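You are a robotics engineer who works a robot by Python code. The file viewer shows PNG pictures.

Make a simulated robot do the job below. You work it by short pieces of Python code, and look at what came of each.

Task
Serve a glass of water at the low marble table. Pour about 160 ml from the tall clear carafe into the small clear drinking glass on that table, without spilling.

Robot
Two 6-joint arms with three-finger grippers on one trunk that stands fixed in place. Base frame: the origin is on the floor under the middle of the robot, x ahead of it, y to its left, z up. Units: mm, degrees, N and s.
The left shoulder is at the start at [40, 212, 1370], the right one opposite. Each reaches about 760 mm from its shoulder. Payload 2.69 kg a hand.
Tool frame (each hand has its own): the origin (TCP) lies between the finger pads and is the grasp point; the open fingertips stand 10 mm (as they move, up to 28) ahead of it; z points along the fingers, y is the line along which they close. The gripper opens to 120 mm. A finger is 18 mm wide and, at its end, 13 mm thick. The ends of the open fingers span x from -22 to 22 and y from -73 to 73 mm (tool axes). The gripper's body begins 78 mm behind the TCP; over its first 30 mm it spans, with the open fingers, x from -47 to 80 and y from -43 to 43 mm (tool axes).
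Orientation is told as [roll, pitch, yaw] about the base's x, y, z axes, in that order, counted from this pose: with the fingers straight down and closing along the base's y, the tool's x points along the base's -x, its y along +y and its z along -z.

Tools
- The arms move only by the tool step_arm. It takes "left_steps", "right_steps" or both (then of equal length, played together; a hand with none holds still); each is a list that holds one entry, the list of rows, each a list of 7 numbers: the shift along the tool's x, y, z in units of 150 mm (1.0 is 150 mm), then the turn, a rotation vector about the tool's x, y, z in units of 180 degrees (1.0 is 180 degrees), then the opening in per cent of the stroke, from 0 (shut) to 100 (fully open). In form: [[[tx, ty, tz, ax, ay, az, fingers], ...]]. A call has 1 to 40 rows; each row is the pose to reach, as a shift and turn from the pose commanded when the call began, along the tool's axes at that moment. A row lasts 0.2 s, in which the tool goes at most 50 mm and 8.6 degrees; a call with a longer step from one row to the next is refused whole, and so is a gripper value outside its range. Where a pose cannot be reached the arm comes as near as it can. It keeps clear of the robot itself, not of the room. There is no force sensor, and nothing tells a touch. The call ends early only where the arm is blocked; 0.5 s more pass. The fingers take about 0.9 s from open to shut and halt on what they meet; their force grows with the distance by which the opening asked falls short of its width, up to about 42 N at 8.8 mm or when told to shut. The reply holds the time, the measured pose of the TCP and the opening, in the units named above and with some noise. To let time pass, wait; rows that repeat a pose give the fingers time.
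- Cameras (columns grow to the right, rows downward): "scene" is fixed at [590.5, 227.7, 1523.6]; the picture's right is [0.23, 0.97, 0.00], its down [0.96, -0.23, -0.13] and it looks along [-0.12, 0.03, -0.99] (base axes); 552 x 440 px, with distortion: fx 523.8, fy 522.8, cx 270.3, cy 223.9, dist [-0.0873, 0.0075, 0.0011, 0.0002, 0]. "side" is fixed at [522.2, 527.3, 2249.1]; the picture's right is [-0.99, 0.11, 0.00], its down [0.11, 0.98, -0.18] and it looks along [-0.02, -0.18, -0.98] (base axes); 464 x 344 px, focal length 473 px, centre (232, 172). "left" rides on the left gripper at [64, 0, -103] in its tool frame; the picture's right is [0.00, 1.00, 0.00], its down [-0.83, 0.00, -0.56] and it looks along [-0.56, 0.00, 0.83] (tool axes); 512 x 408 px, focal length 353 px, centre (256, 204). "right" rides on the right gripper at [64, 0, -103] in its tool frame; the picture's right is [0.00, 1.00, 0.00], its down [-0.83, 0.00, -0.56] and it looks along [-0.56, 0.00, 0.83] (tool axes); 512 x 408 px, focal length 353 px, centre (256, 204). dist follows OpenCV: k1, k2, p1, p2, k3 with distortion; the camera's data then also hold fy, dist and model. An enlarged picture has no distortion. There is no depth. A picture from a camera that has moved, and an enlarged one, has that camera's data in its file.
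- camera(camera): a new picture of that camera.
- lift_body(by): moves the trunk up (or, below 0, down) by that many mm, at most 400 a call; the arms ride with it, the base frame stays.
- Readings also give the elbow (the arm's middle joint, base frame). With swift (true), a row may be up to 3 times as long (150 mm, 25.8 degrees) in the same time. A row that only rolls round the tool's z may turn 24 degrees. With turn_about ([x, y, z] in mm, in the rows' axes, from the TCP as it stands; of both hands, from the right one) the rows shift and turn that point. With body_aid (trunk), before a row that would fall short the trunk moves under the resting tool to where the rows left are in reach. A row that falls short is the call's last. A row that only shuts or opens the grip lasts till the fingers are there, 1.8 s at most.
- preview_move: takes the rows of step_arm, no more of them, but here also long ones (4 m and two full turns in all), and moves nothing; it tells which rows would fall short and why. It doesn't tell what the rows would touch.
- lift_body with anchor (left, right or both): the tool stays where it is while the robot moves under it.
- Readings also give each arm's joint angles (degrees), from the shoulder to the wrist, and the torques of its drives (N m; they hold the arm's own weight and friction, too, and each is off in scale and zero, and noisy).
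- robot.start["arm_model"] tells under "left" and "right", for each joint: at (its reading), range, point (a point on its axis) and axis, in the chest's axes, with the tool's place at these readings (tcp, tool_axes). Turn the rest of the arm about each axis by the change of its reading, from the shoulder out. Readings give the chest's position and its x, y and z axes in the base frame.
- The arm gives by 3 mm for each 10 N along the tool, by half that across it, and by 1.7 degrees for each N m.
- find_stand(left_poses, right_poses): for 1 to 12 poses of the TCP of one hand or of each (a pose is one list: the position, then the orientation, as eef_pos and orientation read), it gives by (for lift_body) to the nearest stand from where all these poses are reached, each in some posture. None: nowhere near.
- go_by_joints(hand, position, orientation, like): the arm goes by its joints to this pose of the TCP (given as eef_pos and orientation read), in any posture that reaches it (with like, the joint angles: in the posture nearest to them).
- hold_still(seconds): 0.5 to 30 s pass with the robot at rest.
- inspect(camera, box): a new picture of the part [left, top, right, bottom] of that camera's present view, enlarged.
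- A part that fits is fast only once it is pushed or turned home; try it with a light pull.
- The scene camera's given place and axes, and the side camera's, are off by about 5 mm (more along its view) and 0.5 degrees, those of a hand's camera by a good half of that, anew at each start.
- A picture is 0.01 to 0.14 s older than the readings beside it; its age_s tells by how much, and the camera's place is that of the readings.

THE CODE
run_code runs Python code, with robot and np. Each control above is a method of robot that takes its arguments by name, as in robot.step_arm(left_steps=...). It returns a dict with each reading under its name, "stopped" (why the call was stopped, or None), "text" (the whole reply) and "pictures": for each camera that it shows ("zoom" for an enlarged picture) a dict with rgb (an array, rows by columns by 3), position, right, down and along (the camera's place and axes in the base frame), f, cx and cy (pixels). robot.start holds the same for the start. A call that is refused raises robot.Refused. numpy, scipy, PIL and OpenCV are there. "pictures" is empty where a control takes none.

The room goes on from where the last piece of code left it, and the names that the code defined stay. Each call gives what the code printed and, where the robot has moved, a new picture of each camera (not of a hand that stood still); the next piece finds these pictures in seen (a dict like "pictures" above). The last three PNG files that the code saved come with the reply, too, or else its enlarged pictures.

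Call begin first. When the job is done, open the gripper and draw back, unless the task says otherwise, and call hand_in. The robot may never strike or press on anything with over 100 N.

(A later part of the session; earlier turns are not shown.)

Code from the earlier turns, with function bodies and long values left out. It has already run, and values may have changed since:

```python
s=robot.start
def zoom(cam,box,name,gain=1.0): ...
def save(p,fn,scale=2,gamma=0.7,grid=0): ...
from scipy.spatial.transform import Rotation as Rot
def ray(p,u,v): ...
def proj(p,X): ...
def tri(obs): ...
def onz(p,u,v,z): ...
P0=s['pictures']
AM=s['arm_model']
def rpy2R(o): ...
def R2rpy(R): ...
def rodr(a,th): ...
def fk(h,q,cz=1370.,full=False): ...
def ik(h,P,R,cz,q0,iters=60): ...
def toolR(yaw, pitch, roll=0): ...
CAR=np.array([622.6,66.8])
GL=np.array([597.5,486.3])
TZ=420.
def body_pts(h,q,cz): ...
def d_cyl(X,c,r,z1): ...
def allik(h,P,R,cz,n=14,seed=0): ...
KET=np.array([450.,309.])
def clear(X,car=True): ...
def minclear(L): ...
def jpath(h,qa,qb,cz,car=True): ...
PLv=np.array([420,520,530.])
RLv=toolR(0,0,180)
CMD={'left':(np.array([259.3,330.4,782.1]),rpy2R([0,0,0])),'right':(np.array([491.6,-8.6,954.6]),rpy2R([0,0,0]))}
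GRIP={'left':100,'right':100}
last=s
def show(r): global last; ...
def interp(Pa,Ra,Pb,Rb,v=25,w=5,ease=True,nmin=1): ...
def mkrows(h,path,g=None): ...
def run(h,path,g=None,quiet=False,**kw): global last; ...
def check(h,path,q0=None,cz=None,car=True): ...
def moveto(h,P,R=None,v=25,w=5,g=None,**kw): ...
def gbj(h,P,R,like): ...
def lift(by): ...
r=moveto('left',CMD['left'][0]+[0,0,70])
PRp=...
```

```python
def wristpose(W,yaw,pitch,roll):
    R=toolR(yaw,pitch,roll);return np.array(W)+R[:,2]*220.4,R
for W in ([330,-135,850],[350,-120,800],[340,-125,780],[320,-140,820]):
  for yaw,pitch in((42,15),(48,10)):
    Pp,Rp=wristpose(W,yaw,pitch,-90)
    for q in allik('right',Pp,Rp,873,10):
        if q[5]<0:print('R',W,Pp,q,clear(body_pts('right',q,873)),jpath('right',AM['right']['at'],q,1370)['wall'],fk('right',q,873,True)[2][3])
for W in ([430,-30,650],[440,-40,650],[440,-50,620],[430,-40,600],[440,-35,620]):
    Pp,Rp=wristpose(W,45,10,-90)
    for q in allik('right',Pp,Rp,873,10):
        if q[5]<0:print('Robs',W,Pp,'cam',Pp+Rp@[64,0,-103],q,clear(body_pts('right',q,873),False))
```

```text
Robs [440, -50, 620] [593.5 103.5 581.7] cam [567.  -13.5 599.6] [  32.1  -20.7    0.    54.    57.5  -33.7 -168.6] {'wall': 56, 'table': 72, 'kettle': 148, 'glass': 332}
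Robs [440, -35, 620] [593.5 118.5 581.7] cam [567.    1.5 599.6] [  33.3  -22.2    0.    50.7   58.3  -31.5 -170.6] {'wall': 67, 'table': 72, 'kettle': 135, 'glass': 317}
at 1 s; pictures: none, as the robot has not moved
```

```python
def ypr(R):
    z=R[:,2];yaw=np.degrees(np.arctan2(z[1],z[0]));pitch=-np.degrees(np.arcsin(z[2]))
    M=toolR(yaw,pitch,0).T@R
    return np.array([yaw,pitch,np.degrees(np.arctan2(M[1,0],M[0,0]))])
for W in ([330,-135,850],[350,-120,800],[340,-125,780],[320,-140,820],[430,-30,650],[440,-50,620],[440,-40,640]):
  for yaw,pitch,roll in((42,15,-90),(42,15,-60),(42,15,0)):
    Pp,Rp=wristpose(W,yaw,pitch,roll)
    q,e=ik('right',Pp,Rp,873,[30,-18,0,100,30,-60,-100 if roll<-30 else -30],200)
    print(W,roll,Pp,q,round(e,1),clear(body_pts('right',q,873)),jpath('right',last['right_joint angles'],q,1370)['wall'],fk('right',q,873,True)[2][3])
```

```text
[330, -135, 850] -90 [488.2   7.5 793. ] [  29.7  -23.     0.   124.5   19.9  -92.6 -119.1] 14.4 {'wall': 60, 'table': 284, 'kettle': 245, 'glass': 493, 'car': 115} 30 [198.1 -96.8 652.6]
[330, -135, 850] -60 [488.2   7.5 793. ] [ 29.8 -23.    0.  124.5  19.9 -92.6 -89.1] 14.4 {'wall': 57, 'table': 291, 'kettle': 217, 'glass': 476, 'car': 125} 28 [198.1 -96.8 652.6]
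[330, -135, 850] 0 [488.2   7.5 793. ] [ 29.8 -23.    0.  124.5  19.9 -92.6 -29.1] 14.2 {'wall': 53, 'table': 326, 'kettle': 196, 'glass': 472, 'car': 139} 33 [198.1 -96.8 652.6]
[350, -120, 800] -90 [508.2  22.5 743. ] [  23.8  -23.     0.   116.3   21.2  -80.7 -126.2] 18.7 {'wall': 55, 'table': 229, 'kettle': 220, 'glass': 462, 'car': 83} 38 [174.3 -96.8 637.4]
[350, -120, 800] -60 [508.2  22.5 743. ] [ 23.8 -23.    0.  116.3  21.2 -80.7 -96.2] 18.6 {'wall': 52, 'table': 236, 'kettle': 192, 'glass': 442, 'car': 92} 38 [174.3 -96.8 637.4]
[350, -120, 800] 0 [508.2  22.5 743. ] [ 23.8 -23.    0.  116.3  21.2 -80.7 -36.2] 18.5 {'wall': 47, 'table': 283, 'kettle': 169, 'glass': 432, 'car': 89} 38 [174.3 -96.8 637.4]
[340, -125, 780] -90 [498.2  17.5 723. ] [  19.4  -23.     0.   117.8   23.1  -78.9 -128.4] 12.8 {'wall': 61, 'table': 212, 'kettle': 215, 'glass': 459, 'car': 93} 44 [155.9 -96.8 627.8]
[340, -125, 780] -60 [498.2  17.5 723. ] [ 19.4 -23.    0.  117.8  23.1 -78.9 -98.4] 12.8 {'wall': 58, 'table': 220, 'kettle': 187, 'glass': 440, 'car': 103} 44 [155.9 -96.8 627.9]
[340, -125, 780] 0 [498.2  17.5 723. ] [ 19.4 -23.    0.  117.8  23.1 -78.9 -38.4] 12.7 {'wall': 55, 'table': 270, 'kettle': 167, 'glass': 429, 'car': 85} 46 [155.9 -96.8 627.9]
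[320, -140, 820] -90 [478.2   2.5 763. ] [  23.1  -23.     0.   126.3   22.1  -89.3 -122.3] 8.5 {'wall': 67, 'table': 258, 'kettle': 234, 'glass': 486, 'car': 118} 38 [171.5 -96.8 635.9]
[320, -140, 820] -60 [478.2   2.5 763. ] [ 23.1 -23.    0.  126.3  22.1 -89.3 -92.3] 8.5 {'wall': 64, 'table': 265, 'kettle': 211, 'glass': 469, 'car': 128} 36 [171.6 -96.8 635.9]
[320, -140, 820] 0 [478.2   2.5 763. ] [ 23.1 -23.    0.  126.3  22.1 -89.3 -32.3] 8.4 {'wall': 61, 'table': 318, 'kettle': 188, 'glass': 463, 'car': 125} 41 [171.6 -96.8 635.9]
[430, -30, 650] -90 [588.2 112.5 593. ] [  29.8  -23.     0.    62.7   34.9  -36.2 -149.5] 23.2 {'wall': 57, 'table': 76, 'kettle': 150, 'glass': 340, 'car': -27} 56 [198.4 -96.8 652.9]
[430, -30, 650] -60 [588.2 112.5 593. ] [  29.8  -23.     0.    62.6   34.9  -36.2 -119.5] 23.2 {'wall': 54, 'table': 84, 'kettle': 123, 'glass': 321, 'car': -46} 54 [198.4 -96.8 652.9]
[430, -30, 650] 0 [588.2 112.5 593. ] [ 29.9 -23.    0.   62.6  35.  -36.2 -59.5] 23.1 {'wall': 49, 'table': 103, 'kettle': 84, 'glass': 288, 'car': -28} 49 [198.5 -96.8 652.9]
[440, -50, 620] -90 [598.2  92.5 563. ] [  32.1  -20.7    0.    53.9   47.3  -32.2 -159.4] 0.0 {'wall': 50, 'table': 55, 'kettle': 154, 'glass': 336, 'car': -31} 50 [ 209.3 -107.7  655.6]
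[440, -50, 620] -60 [598.2  92.5 563. ] [  32.1  -20.7    0.    53.9   47.3  -32.2 -129.4] 0.0 {'wall': 47, 'table': 64, 'kettle': 125, 'glass': 320, 'car': -45} 47 [ 209.3 -107.7  655.6]
[440, -50, 620] 0 [598.2  92.5 563. ] [ 32.1 -20.7   0.   53.9  47.3 -32.2 -69.4] 0.0 {'wall': 44, 'table': 81, 'kettle': 88, 'glass': 287, 'car': -37} 44 [ 209.3 -107.7  655.6]
[440, -40, 640] -90 [598.2 102.5 583. ] [  32.1  -22.7    0.    57.7   40.4  -34.2 -153.1] 0.1 {'wall': 57, 'table': 75, 'kettle': 146, 'glass': 333, 'car': -27} 57 [207.4 -98.3 658.8]
[440, -40, 640] -60 [598.2 102.5 583. ] [  32.1  -22.7    0.    57.6   40.5  -34.2 -123.1] 0.0 {'wall': 54, 'table': 84, 'kettle': 117, 'glass': 310, 'car': -41} 54 [207.5 -98.3 658.9]
[440, -40, 640] 0 [598.2 102.5 583. ] [ 32.1 -22.7   0.   57.6  40.5 -34.2 -63.1] 0.0 {'wall': 51, 'table': 100, 'kettle': 79, 'glass': 280, 'car': -32} 51 [207.5 -98.3 658.9]
at 1 s; pictures: none, as the robot has not moved
```

```python
for q in ([35,-20,0,115,15,-88,-95],[40,-21,0,110,15,-88,-95],[32,-21,0,120,15,-88,-100]):
    Pp,Rp,pts,_=fk('right',q,873,True)
    print(q,Pp,ypr(Rp),pts[3],clear(body_pts('right',q,873)),jpath('right',last['right_joint angles'],q,1370))
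qR=[35,-21,0,115,18,-85,-100]
Pp,Rp=fk('right',qR,1370.1)
print(Pp,ypr(Rp),clear(body_pts('right',qR,873)),jpath('right',last['right_joint angles'],qR,1370))
if jpath('right',last['right_joint angles'],qR,1370)['wall']>=20:
    r=gbj('right',Pp,Rp,qR);print(r['text'])
qL=[-11.2,45.1,0,61,13,37.7,-145.8]
print(jpath('left',last['left_joint angles'],qL,1370))
r=gbj('left',PLv+[0,0,497],RLv,qL)
```

```text
[35, -20, 0, 115, 15, -88, -95] [537.2 -18.7 778.3] [ 34.8  19.7 -70.6] [ 220.8 -111.1  663.4] {'wall': 24, 'table': 277, 'kettle': 243, 'glass': 482, 'car': 90} {'wall': 4, 'table': 513, 'kettle': 299, 'glass': 559, 'car': 275}
[40, -21, 0, 110, 15, -88, -95] [549.6  -2.4 797.5] [ 36.7  19.6 -71.1] [ 237.2 -106.3  681.3] {'wall': 23, 'table': 295, 'kettle': 235, 'glass': 474, 'car': 83} {'wall': 7, 'table': 513, 'kettle': 299, 'glass': 559, 'car': 275}
[32, -21, 0, 120, 15, -88, -100] [522.9 -22.7 782.7] [ 34.1  17.3 -75.1] [ 208.6 -106.3  655.7] {'wall': 33, 'table': 281, 'kettle': 248, 'glass': 491, 'car': 101} {'wall': 10, 'table': 513, 'kettle': 299, 'glass': 559, 'car': 275}
[ 535.7   -5.3 1292.8] [ 37.1  15.2 -74.3] {'wall': 30, 'table': 291, 'kettle': 236, 'glass': 477, 'car': 88} {'wall': 12, 'table': 513, 'kettle': 299, 'glass': 559, 'car': 275}
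{'wall': 471, 'table': 379, 'kettle': 135, 'glass': 346, 'car': 388}
code10:11: UserWarning: Gimbal lock detected. Setting third angle to zero since it is not possible to uniquely determine all angles.
  r=gbj('left',PLv+[0,0,497],RLv,qL)
t 3.9 stopped None cz 1370.1
  left [419.8, 522.2, 1027.0] [-40.6, 89.6, 139.1] gap 120.2 q [-11.2, 45.5, 0.0, 60.8, 12.5, 37.7, -145.3] err [-0.2  2.2  0. ] [ 0.3  0.3 -0.3]
  right [491.7, -8.4, 954.4] [0.0, 0.2, -0.1] gap 120.0 q [65.0, -22.5, 0.0, 3.1, -9.9, -70.3, 23.9] err [ 0.1  0.2 -0.2] [ 0.   0.2 -0.1]
at 4 s; pictures: scene, left, side
```

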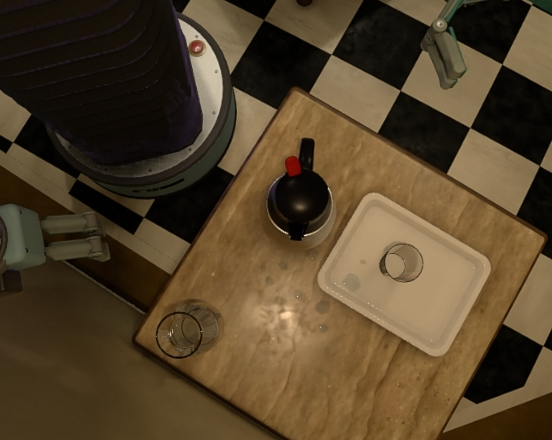

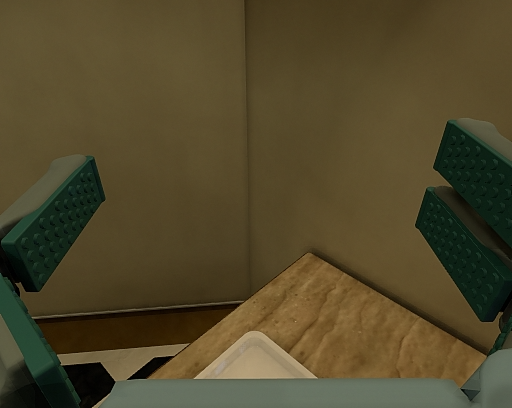

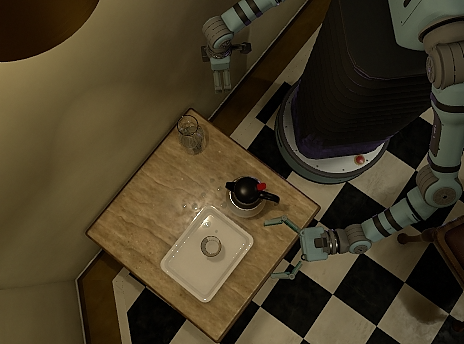

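```python
import warnings;warnings.filterwarnings('ignore')
pl=seen['left']
print('room corner skirting',tri([(pl,250,300),(seen['side'],76,280)]))
print('table far corner',tri([(pl,309,252),(seen['side'],86,234),(P0['right'],405,274)]))
for z in(0,50,100):
    X=[onz(P0['side'],420/2,243/2,z),onz(P0['side'],615/2,0,z),onz(P0['scene'],290/2,627/2,z),onz(P0['scene'],130/2,522/2,z),onz(P0['right'],240,58,z),onz(P0['right'],181,0,z),onz(P0['left'],0,80,z),onz(P0['left'],100,152,z)]
    print(z,[int(x[0]-x[1]) for x in X])
for q in ([32,-22,0,122,30,-85,-90],[30,-22,0,122,35,-88,-80],[30,-22.5,0,125,30,-90,-80],[26,-22,0,125,28,-88,-90]):
    Pp,Rp,pts,_=fk('right',q,873,True)
    print(q,Pp,ypr(Rp),pts[3],clear(body_pts('right',q,873)),jpath('right',last['right_joint angles'],q,1370))
```

```text
room corner skirting (array([1253.8,  549.5,   -0.1]), [2.4, 2.4])
table far corner (array([1073.2,  373.2,  408.3]), [1.7, 1.2, 1.4])
0 [694, 713, 708, 706, 691, 700, 719, 716]
50 [678, 697, 697, 695, 679, 687, 671, 668]
100 [663, 681, 686, 684, 667, 675, 622, 620]
[32, -22, 0, 122, 30, -85, -90] [492.9  18.2 831.6] [ 46.2   5.7 -61.9] [ 207.6 -101.5  657.3] {'wall': 61, 'table': 326, 'kettle': 203, 'glass': 471, 'car': 135} {'wall': 30, 'table': 513, 'kettle': 299, 'glass': 559, 'car': 275}
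[30, -22, 0, 122, 35, -88, -80] [474.2  32.8 815.5] [ 52.3   7.2 -49.4] [ 200.  -101.5  651.6] {'wall': 78, 'table': 324, 'kettle': 183, 'glass': 460, 'car': 154} {'wall': 42, 'table': 513, 'kettle': 299, 'glass': 559, 'car': 275}
[30, -22.5, 0, 125, 30, -90, -80] [475.9  18.7 815.8] [ 47.9   8.8 -51.5] [199.5 -99.1 652.5] {'wall': 73, 'table': 324, 'kettle': 196, 'glass': 470, 'car': 151} {'wall': 36, 'table': 513, 'kettle': 299, 'glass': 559, 'car': 275}
[26, -22, 0, 125, 28, -88, -90] [479.7   9.5 786.4] [ 45.4  11.1 -59.4] [ 184.2 -101.5  641. ] {'wall': 66, 'table': 290, 'kettle': 203, 'glass': 466, 'car': 131} {'wall': 35, 'table': 513, 'kettle': 299, 'glass': 558, 'car': 275}
at 4 s; pictures: none, as the robot has not moved
```

```python
qR=[30,-22,0,122,35,-88,-80]
qa=last['right_joint angles']
for qm in([45,-22,0,50,25,-75,-10],[40,-22,0,60,30,-80,0],[35,-22,0,70,30,-80,-20]):
    print(qm,fk('right',qm)[0],jpath('right',qa,qm,1370)['wall'],jpath('right',qm,qR,1370)['wall'])
qm=[40,-22,0,60,30,-80,0]
if min(jpath('right',qa,qm,1370)['wall'],jpath('right',qm,qR,1370)['wall'])>=42:
    r=gbj('right',*fk('right',qm,1370.1),qm)
    if not r['stopped']: r=gbj('right',*fk('right',qR,1370.1),qR)
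```

```text
[45, -22, 0, 50, 25, -75, -10] [ 523.5  116.5 1045.9] 67 71
[40, -22, 0, 60, 30, -80, 0] [ 505.   121.  1064.8] 67 74
[35, -22, 0, 70, 30, -80, -20] [ 506.4  110.6 1077.9] 67 78
Traceback (most recent call last):
  File "code12", line 7, in <module>
    r=gbj('right',*fk('right',qm,1370.1),qm)
  File "code7", line 48, in gbj
    r=robot.go_by_joints(hand=h,position=[float(x) for x in P],orientation=[float(x) for x in R2rpy(R)],like=[float(x) for x in like])
Refused: it found no way there; nothing moved
at 4 s; pictures: scene, side
```

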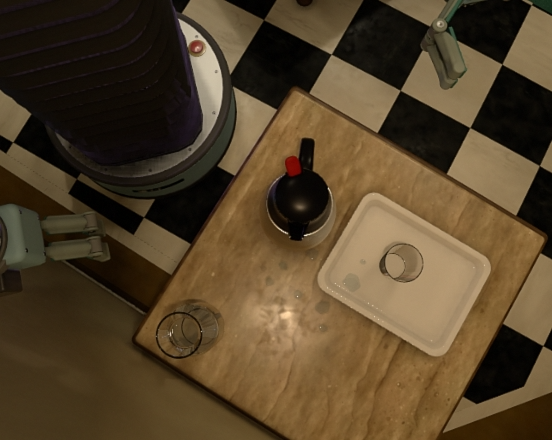

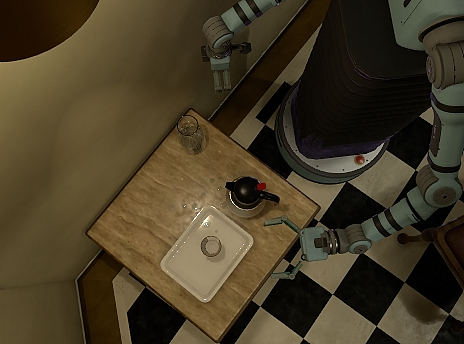

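```python
def jrows(h,qa,qb,n,cz=None):
    cz=last['chest position'][2] if cz is None else cz
    return [fk(h,np.array(qa)*(1-t)+np.array(qb)*t,cz) for t in np.linspace(0,1,n+1)[1:]]
def preview(h,path):
    r=robot.preview_move(**{h+'_steps':[mkrows(h,path)]});print(r['text']);return r
preview('right',jrows('right',qa,qm,12)+jrows('right',qm,qR,20))
qm2=[50,-17,0,60,30,-80,0];qR2=[40,-17,0,120,38,-95,-80]
preview('right',jrows('right',qa,qm2,12)+jrows('right',qm2,qR2,20))
print(jpath('right',qa,qm2,1370),jpath('right',qm2,qR2,1370),fk('right',qR2,873)[0],ypr(fk('right',qR2,873)[1]),clear(body_pts('right',qR2,873)))
```

```text
right hand would fall short: row 6, 7, 8, 9, 10, 11, 12, 13, 14, 15, 16, 17, 18, 19, 20, 21, 22, 23, 24, 25, 26, 27, 28, 29, 30, 31, 32 (row 6: joint 2, 3 at its end (1 is at the shoulder); short by 7.0 mm and 2.0 degrees; the last pose is in reach with the trunk moved by -150.0 mm; with body_aid the robot looks for a place from which the rows are in reach)
every row is in reach
{'wall': 31, 'table': 513, 'kettle': 299, 'glass': 559, 'car': 275} {'wall': 31, 'table': 649, 'kettle': 451, 'glass': 679, 'car': 397} [478.1  22.3 846.4] [ 54.4  10.9 -57.9] {'wall': 61, 'table': 333, 'kettle': 211, 'glass': 487, 'car': 165}
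at 4 s; pictures: scene, side
```

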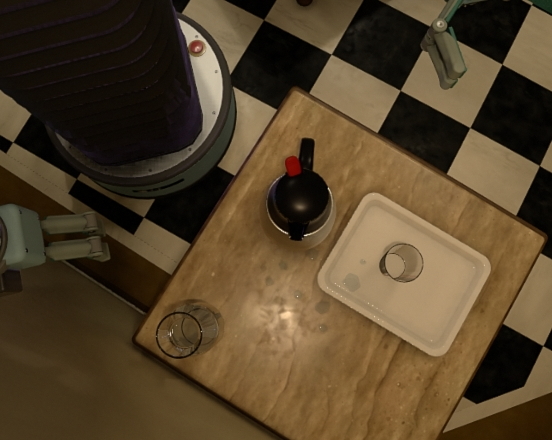

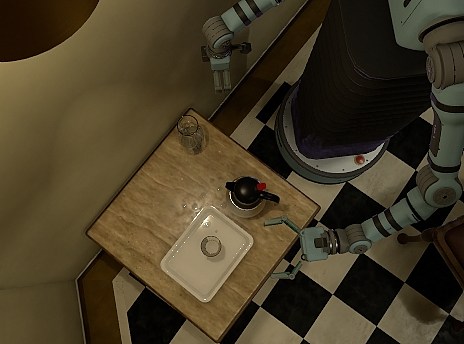

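```python
def pv(h,path):
    try: return robot.preview_move(**{h+'_steps':[mkrows(h,path)]})['text']
    except robot.Refused as e: return 'REF '+str(e)
for q1 in(55,45,35,25,15):
    qs=[q1,-5,0,60,30,-60,0]
    path=jrows('right',qa,qs,6)+jrows('right',qs,[q1,-23,0,60,30,-60,0],18)
    print(q1,pv('right',path)[:260])
print(robot.find_stand(left_poses=[[622.,67.,505.]+[float(x) for x in R2rpy(toolR(-8,12,180))]]))
```

```text
55 right hand would fall short: row 23, 24 (row 23: the arm would meet the robot's body; short by 6.0 mm and 1.0 degrees; the last pose is in reach with the trunk moved by -100.0 mm; with body_aid the robot looks for a place from which the rows are in reach)
45 right hand would fall short: row 21, 22, 23, 24 (row 21: the arm would meet the robot's body; short by 10.0 mm and 1.0 degrees; the last pose is in reach with the trunk moved by -250.0 mm; with body_aid the robot looks for a place from which the rows are in re
35 right hand would fall short: row 18, 19, 20, 21, 22, 23, 24 (row 18: the arm would meet the robot's body; short by 10.0 mm and 1.0 degrees; the last pose is in reach with the trunk moved by -400.0 mm; with body_aid the robot looks for a place from which the ro
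25 right hand would fall short: row 14, 15, 16, 17, 18, 19, 20, 21, 22, 23, 24 (row 14: the arm would meet the robot's body; short by 4.0 mm and 0.0 degrees; no clear posture reaches the last pose from here; with body_aid the robot looks for a place from which th
15 right hand would fall short: row 13, 14, 15, 16, 17, 18, 19, 20, 21, 22, 23, 24 (row 13: the arm would meet the robot's body; short by 11.0 mm and 1.0 degrees; no clear posture reaches the last pose from here; with body_aid the robot looks for a place from whi
{'stopped': None, 'text': 'by: None', 'by': None, 'pictures': {}}
at 4 s; pictures: scene, side
```

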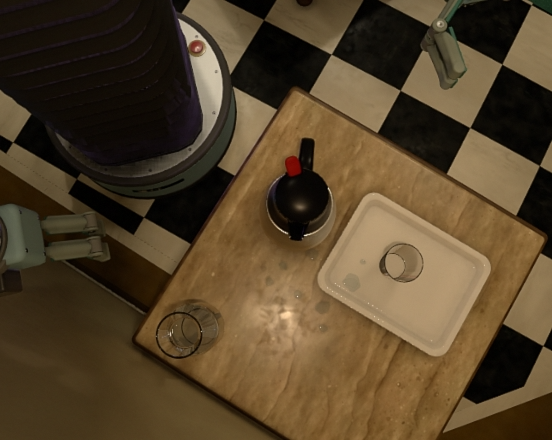

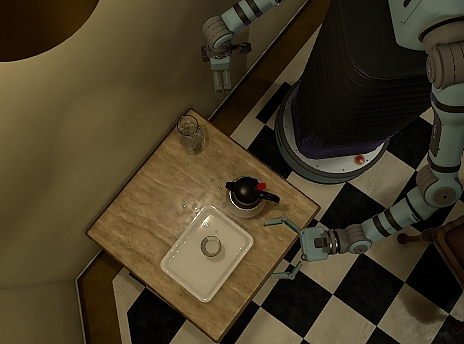

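```python
def fs(h,poses):
    return robot.find_stand(**{h+'_poses':[[float(x) for x in np.r_[P,R2rpy(R)]] for P,R in poses]})['by']
for yaw in(-14,-18,-22,-26):
  for pitch in(8,14,20):
    for z in(505,520):
        P=np.r_[CAR,z];R=toolR(yaw,pitch,180)
        q,e=ik('left',P,R,873,[25,-10,0,50,70,-15,98])
        qp,e2=ik('left',P-toolR(yaw,0)[:,2]*90,R,873,q)
        print(yaw,pitch,z,fs('left',[(P,R)]),q,round(e),clear(body_pts('left',q,873),False),'pre',qp[:4],clear(body_pts('left',qp,873),False)['kettle'])
```

```text
-14 8 505 None [ 26.  -11.3   0.   47.4 131.4  -9.8  36.8] 0 {'wall': 45, 'table': 48, 'kettle': 58, 'glass': 276} pre [  4.3 -11.3   0.   79.2] 43
-14 8 520 None [ 24.4 -11.8   0.   53.9 101.9  -7.5  66. ] 0 {'wall': 45, 'table': 63, 'kettle': 58, 'glass': 276} pre [  3.7 -11.9   0.   83.6] 43
-14 14 505 None [ 25.  -12.    0.   54.7  46.1  -8.1 121.5] 0 {'wall': 45, 'table': 58, 'kettle': 58, 'glass': 277} pre [  4.4 -12.2   0.   84.5] 43
-14 14 520 None [ 24.  -12.5   0.   60.   29.7 -11.5 137.5] 0 {'wall': 45, 'table': 73, 'kettle': 58, 'glass': 277} pre [  4.1 -12.8   0.   88.4] 44
-14 20 505 None [ 25.4 -12.6   0.   59.4  13.5 -17.1 153.5] 0 {'wall': 45, 'table': 65, 'kettle': 59, 'glass': 277} pre [  5.3 -13.1   0.   88.5] 44
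-14 20 520 None [ 24.8 -13.1   0.   63.9  10.4 -20.9 156.2] 0 {'wall': 45, 'table': 80, 'kettle': 59, 'glass': 277} pre [  5.3 -13.7   0.   92. ] 44
-18 8 505 None [ 26.7  -9.5   0.   47.  115.  -13.5  53.9] 0 {'wall': 50, 'table': 48, 'kettle': 43, 'glass': 275} pre [ 5.3 -8.   0.  78.9] 39
-18 8 520 None [ 25.   -9.9   0.   53.5  93.9 -12.2  75. ] 0 {'wall': 50, 'table': 63, 'kettle': 43, 'glass': 275} pre [ 4.8 -8.4  0.  83.2] 39
-18 14 505 None [ 25.6 -10.1   0.   54.3  59.3 -12.6 109. ] 0 {'wall': 50, 'table': 58, 'kettle': 43, 'glass': 275} pre [ 5.4 -8.7  0.  84.2] 40
-18 14 520 None [ 24.6 -10.5   0.   59.6  44.7 -15.2 123.6] 0 {'wall': 50, 'table': 73, 'kettle': 43, 'glass': 275} pre [ 5.1 -9.1  0.  88.1] 40
-18 20 505 None [ 26.  -10.8   0.   59.1  27.4 -19.7 140.3] 0 {'wall': 50, 'table': 65, 'kettle': 44, 'glass': 275} pre [ 6.4 -9.5  0.  88.1] 41
-18 20 520 None [ 25.4 -11.2   0.   63.6  22.5 -23.3 145.1] 0 {'wall': 50, 'table': 80, 'kettle': 44, 'glass': 275} pre [ 6.4 -9.9  0.  91.7] 41
-22 8 505 None [ 27.7  -7.7   0.   45.7 108.  -18.   61.5] 0 {'wall': 54, 'table': 48, 'kettle': 28, 'glass': 273} pre [ 6.7 -4.7  0.  77.7] 24
-22 8 520 None [ 26.1  -8.    0.   52.3  92.2 -17.1  77.6] 0 {'wall': 54, 'table': 63, 'kettle': 28, 'glass': 274} pre [ 6.1 -5.   0.  82. ] 24
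-22 14 505 None [ 26.6  -8.3   0.   53.3  66.6 -17.2 102.4] 0 {'wall': 54, 'table': 58, 'kettle': 29, 'glass': 274} pre [ 6.8 -5.3  0.  83.1] 24
-22 14 520 None [ 25.6  -8.6   0.   58.6  54.7 -19.2 114.5] 0 {'wall': 54, 'table': 73, 'kettle': 29, 'glass': 274} pre [ 6.5 -5.5  0.  87. ] 24
-22 20 505 None [ 26.9  -8.9   0.   58.1  38.2 -22.8 130.1] 0 {'wall': 54, 'table': 65, 'kettle': 30, 'glass': 274} pre [ 7.7 -6.   0.  87. ] 25
-22 20 520 None [ 26.3  -9.2   0.   62.7  32.7 -26.  135.8] 0 {'wall': 54, 'table': 80, 'kettle': 30, 'glass': 274} pre [ 7.7 -6.3  0.  90.6] 25
-26 8 505 None [ 29.3  -6.    0.   43.3 105.5 -22.8  64.4] 0 {'wall': 59, 'table': 48, 'kettle': 13, 'glass': 273} pre [ 8.5 -1.7  0.  75.7] 7
-26 8 520 None [ 27.5  -6.2   0.   50.3  92.8 -22.   77.7] 0 {'wall': 59, 'table': 63, 'kettle': 13, 'glass': 273} pre [ 7.9 -1.7  0.  80.1] 7
-26 14 505 None [ 28.   -6.5   0.   51.3  72.6 -21.7  96.9] 0 {'wall': 59, 'table': 58, 'kettle': 14, 'glass': 273} pre [ 8.5 -2.1  0.  81.2] 7
-26 14 520 None [ 26.9  -6.7   0.   56.9  62.3 -23.4 107.7] 0 {'wall': 59, 'table': 73, 'kettle': 14, 'glass': 273} pre [ 8.2 -2.2  0.  85.1] 7
-26 20 505 None [ 28.2  -7.1   0.   56.4  47.3 -26.1 121.6] 0 {'wall': 59, 'table': 65, 'kettle': 17, 'glass': 274} pre [ 9.4 -2.7  0.  85.2] 7
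-26 20 520 None [ 27.5  -7.3   0.   61.1  41.5 -28.9 127.8] 0 {'wall': 59, 'table': 80, 'kettle': 17, 'glass': 274} pre [ 9.4 -2.8  0.  88.8] 7
at 4 s; pictures: scene, side
```

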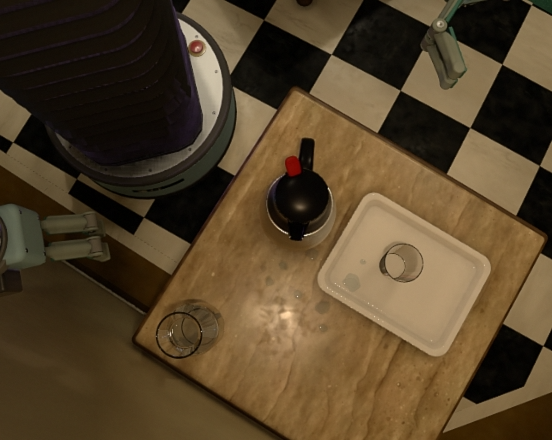

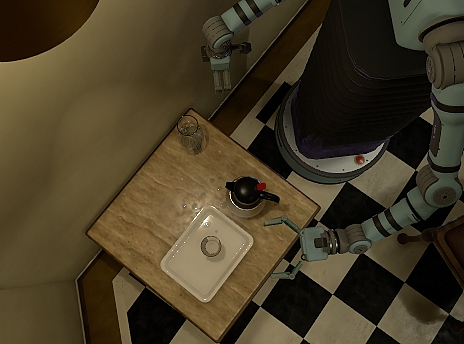

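```python
for z in(540,560,580,620):
    print(z,fs('left',[(np.r_[CAR,z],toolR(-20,14,180))]))
qc=last['left_joint angles']
for yaw in(-12,-15,-18,-22):
    P=np.r_[CAR,505+497];R=toolR(yaw,14,180)
    q,e=ik('left',P,R,1370,[25,-10,0,50,-115,12,-75])
    print(yaw,q,pv('left',jrows('left',qc,q,24))[:300])
```

```text
540 None
560 None
580 None
620 None
-12 [  24.9  -12.9    0.    54.5 -145.8    6.   -47. ] left hand would fall short: row 24 (row 24: the arm would meet the robot's body; short by 13.0 mm and 1.0 degrees; the last pose is in reach with the trunk moved by -400.0 mm; with body_aid the robot looks for a place from which the rows are in reach)
-15 [  25.1  -11.5    0.    54.6 -129.7    9.2  -62.6] every row is in reach
-18 [  25.6  -10.1    0.    54.4 -121.1   12.6  -70.6] every row is in reach
-22 [  26.6   -8.3    0.    53.3 -113.5   17.1  -77.5] every row is in reach
at 4 s; pictures: scene, side
```

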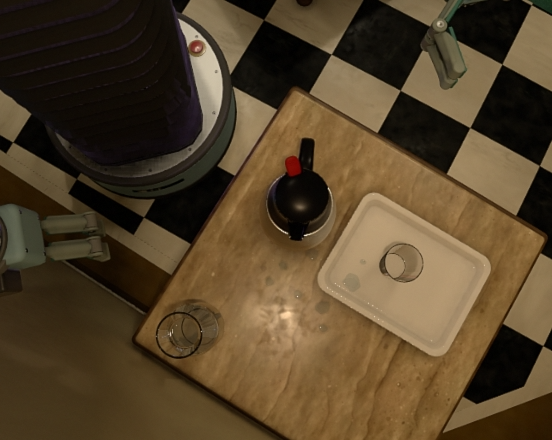

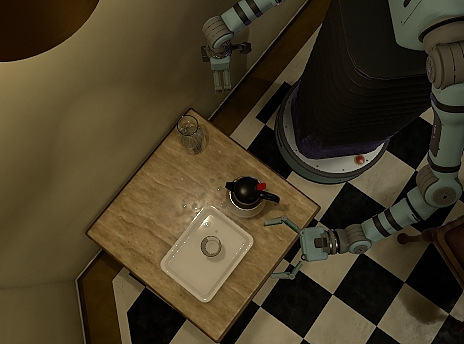

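```python
qm2=[52,-19.5,0,55,36,-85,0];qR2=[42,-17.5,0,120,38,-97,-80]
print(jpath('right',qa,qm2,1370),jpath('right',qm2,qR2,1370),fk('right',qR2,873)[0],ypr(fk('right',qR2,873)[1]),clear(body_pts('right',qR2,873)))
t=pv('right',jrows('right',qa,qm2,12)+jrows('right',qm2,qR2,20));print(t)
if 'every row' in t and min(jpath('right',qa,qm2,1370)['wall'],jpath('right',qm2,qR2,1370)['wall'])>=40:
    r=gbj('right',*fk('right',qm2,1370.1),qm2)
    if not r['stopped']: r=gbj('right',*fk('right',qR2,1370.1),qR2)
```

```text
{'wall': 45, 'table': 513, 'kettle': 299, 'glass': 558, 'car': 275} {'wall': 44, 'table': 648, 'kettle': 421, 'glass': 652, 'car': 397} [474.4  25.4 856.1] [ 55.2  11.3 -59.2] {'wall': 65, 'table': 333, 'kettle': 214, 'glass': 492, 'car': 172}
every row is in reach
t 5.6 stopped None cz 1368.0
  left [420.0, 522.1, 1026.8] [-32.5, 89.9, 147.3] gap 120.2 q [-11.5, 45.6, 0.0, 61.3, 13.2, 37.5, -145.6] err [ 0.   2.1 -0.2] [ 0.1  0.1 -0.2]
  right [533.7, 114.2, 1138.8] [49.6, -21.9, 7.5] gap 120.0 q [51.9, -19.7, 0.0, 55.6, 35.5, -85.1, 0.3] err [0.3 0.5 0. ] [-0.2 -0.4 -0.2]
t 7.5 stopped None cz 1368.0
  left [420.1, 522.1, 1026.7] [-32.7, 89.8, 146.9] gap 120.2 q [-11.5, 45.6, 0.0, 61.3, 13.2, 37.5, -145.6] err [ 0.1  2.1 -0.3] [ 0.1  0.2 -0.4]
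  right [474.9, 25.9, 1352.9] [-77.0, -29.8, 138.6] gap 120.0 q [42.3, -17.8, 0.0, 120.0, 37.7, -97.2, -80.2] err [ 0.5  0.5 -0.3] [-0.2 -0.3  0.1]
at 8 s; pictures: scene, right, left, side
```

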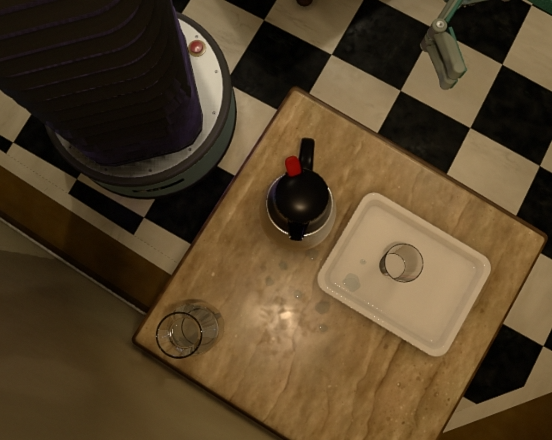

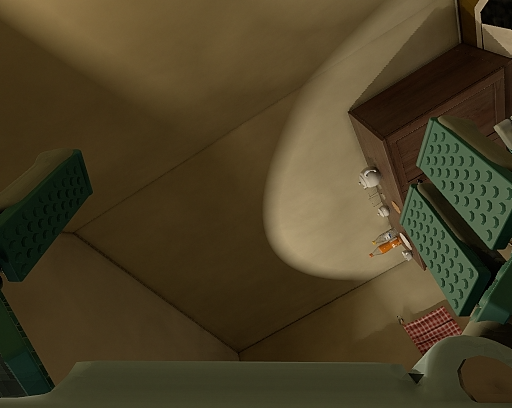

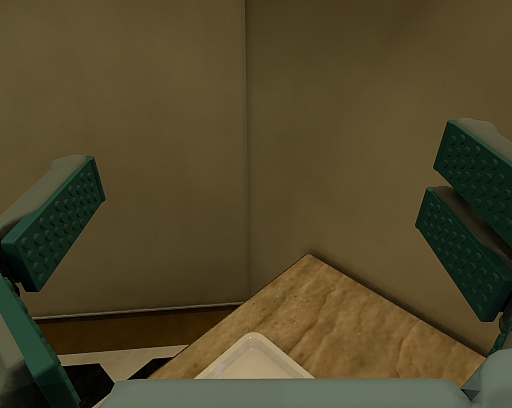

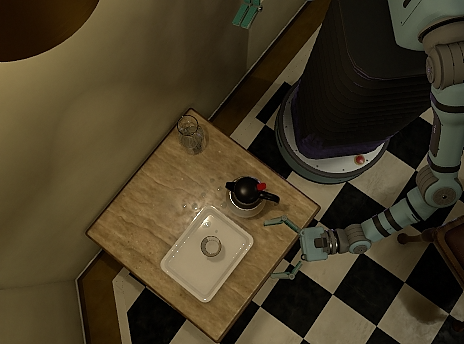

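```python
def zoomat(cam,X,half,name,pic=None):
    p=robot.camera(camera=cam)['pictures'][cam] if pic is None else pic
    u,v=proj(p,X)[0];d=(np.array(X)-p['position'])@p['along'];H,W=p['rgb'].shape[:2]
    hv=half*p['f']/d;hu=hv*W/H
    box=[int(max(0,u-hu)),int(max(0,v-hv)),int(min(W,u+hu)),int(min(H,v+hv))]
    return zoom(cam,box,name)
lift(-300)
save(zoomat('left',np.r_[GL,478],80,'gl1'),'a.png')
lift(-100)
save(zoomat('left',np.r_[GL,478],80,'gl2'),'b.png')
print(clear(body_pts('left',last['left_joint angles'],last['chest position'][2]-90)))
```

```text
t 11.8 stopped None cz 1070.9
  left [419.3, 519.7, 728.0] [-34.0, 89.7, 145.9] gap 120.2 q [-11.3, 45.5, 0.0, 61.1, 13.0, 37.6, -145.5] err [-0.7 -0.3 -1.9] [ 0.2  0.2 -0.1]
  right [474.1, 26.5, 1056.3] [-77.0, -30.0, 138.7] gap 120.0 q [42.1, -17.6, 0.0, 120.0, 38.0, -97.0, -80.1] err [-0.3  1.1  0.2] [-0.  -0.1  0.2]
t 13.6 stopped None cz 973.1
  left [420.7, 519.9, 628.5] [-43.3, 89.8, 136.5] gap 120.2 q [-10.7, 45.0, 0.0, 60.0, 12.0, 38.2, -145.0] err [ 0.7 -0.1 -3.6] [ 0.1  0.1 -0.2]
  right [474.7, 26.2, 952.8] [-77.0, -30.0, 138.7] gap 120.0 q [41.5, -17.7, 0.0, 119.9, 38.0, -96.6, -80.6] err [ 0.3  0.8 -5.5] [-0.  -0.1  0.2]
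{'wall': 497, 'table': 68, 'kettle': 40, 'glass': 122, 'car': 362}
at 14 s; pictures: scene, right, left, side, a.png, b.png
```

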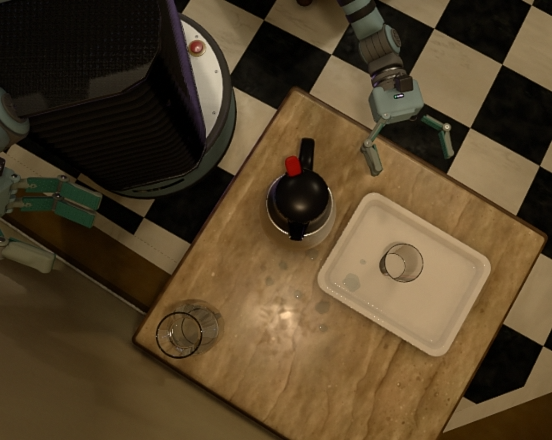

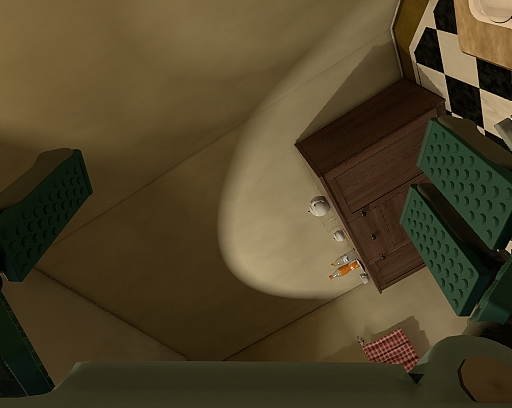

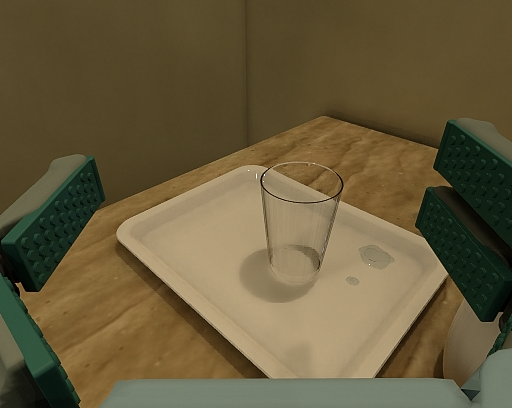

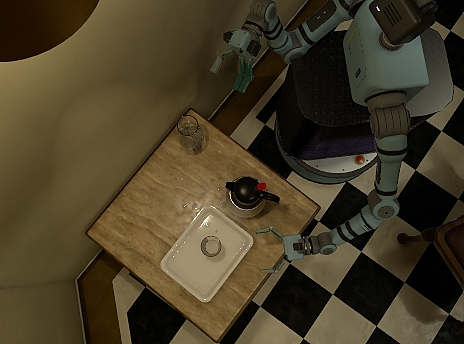

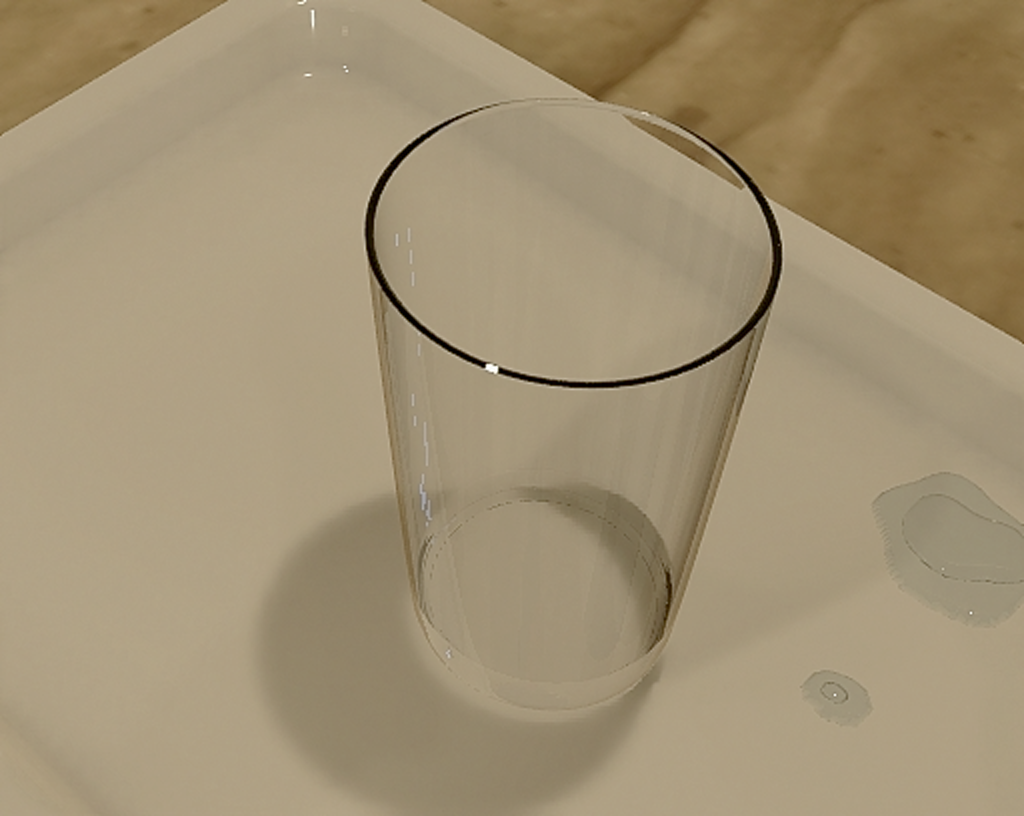

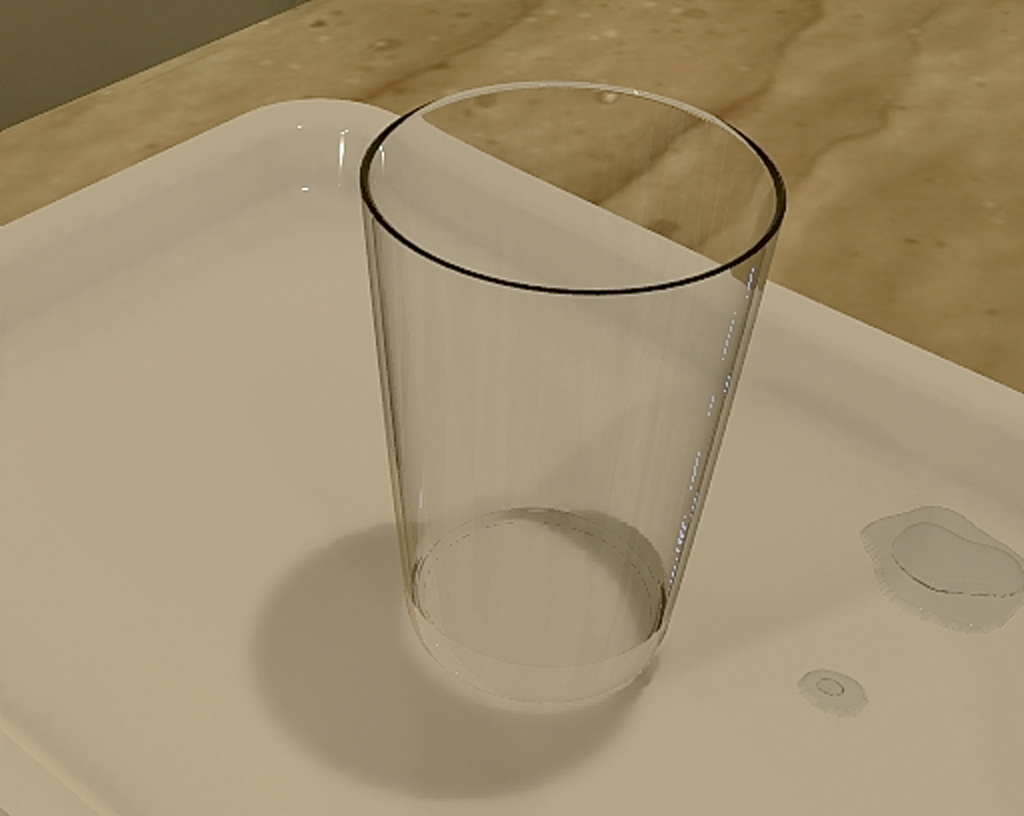

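```python
CMD['left']=(np.array([420,520,627.]),CMD['left'][1]);CMD['right']=(np.r_[CMD['right'][0][:2],953.2],CMD['right'][1])
def lift(by):
    r=robot.lift_body(by=float(by))
    for h in CMD:CMD[h]=(CMD[h][0]+[0,0,by],CMD[h][1])
    show(r);print([l for l in r['text'].split('\n') if 'travel' in l or 'short' in l]);return r
lift(-95)
r=robot.hold_still(seconds=0.5);show(r)
save(zoomat('left',np.r_[GL,478],75,'gl3'),'a.png')
save(zoomat('left',np.r_[GL,432],36,'gl3b'),'b.png')
save(zoomat('left',np.r_[GL,525],36,'gl3t'),'c.png')
```

```text
t 15.3 stopped None cz 875.3
  left [421.3, 521.6, 532.9] [-35.8, 89.8, 144.2] gap 120.2 q [-11.2, 45.4, 0.0, 61.0, 12.7, 37.6, -145.4] err [1.3 1.6 0.9] [ 0.1  0.2 -0. ]
  right [474.2, 26.0, 861.3] [-77.0, -30.0, 138.7] gap 120.0 q [42.2, -17.5, 0.0, 119.8, 38.1, -96.9, -80.0] err [-0.2  0.6  3.1] [-0.  -0.1  0.2]
['trunk travel left (down, up): [-2.0, 495.0]']
t 15.8 stopped None cz 875.4
  left [421.3, 521.6, 532.5] [-34.9, 89.8, 145.1] gap 120.2 q [-11.1, 45.3, 0.0, 60.8, 12.6, 37.7, -145.4] err [1.3 1.6 0.5] [ 0.1  0.2 -0. ]
  right [474.3, 26.1, 860.8] [-77.0, -30.0, 138.7] gap 120.0 q [42.1, -17.5, 0.0, 119.8, 38.1, -96.9, -80.1] err [-0.1  0.7  2.6] [-0.  -0.1  0.2]
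at 16 s; pictures: scene, right, left, side, a.png, b.png, c.png
```

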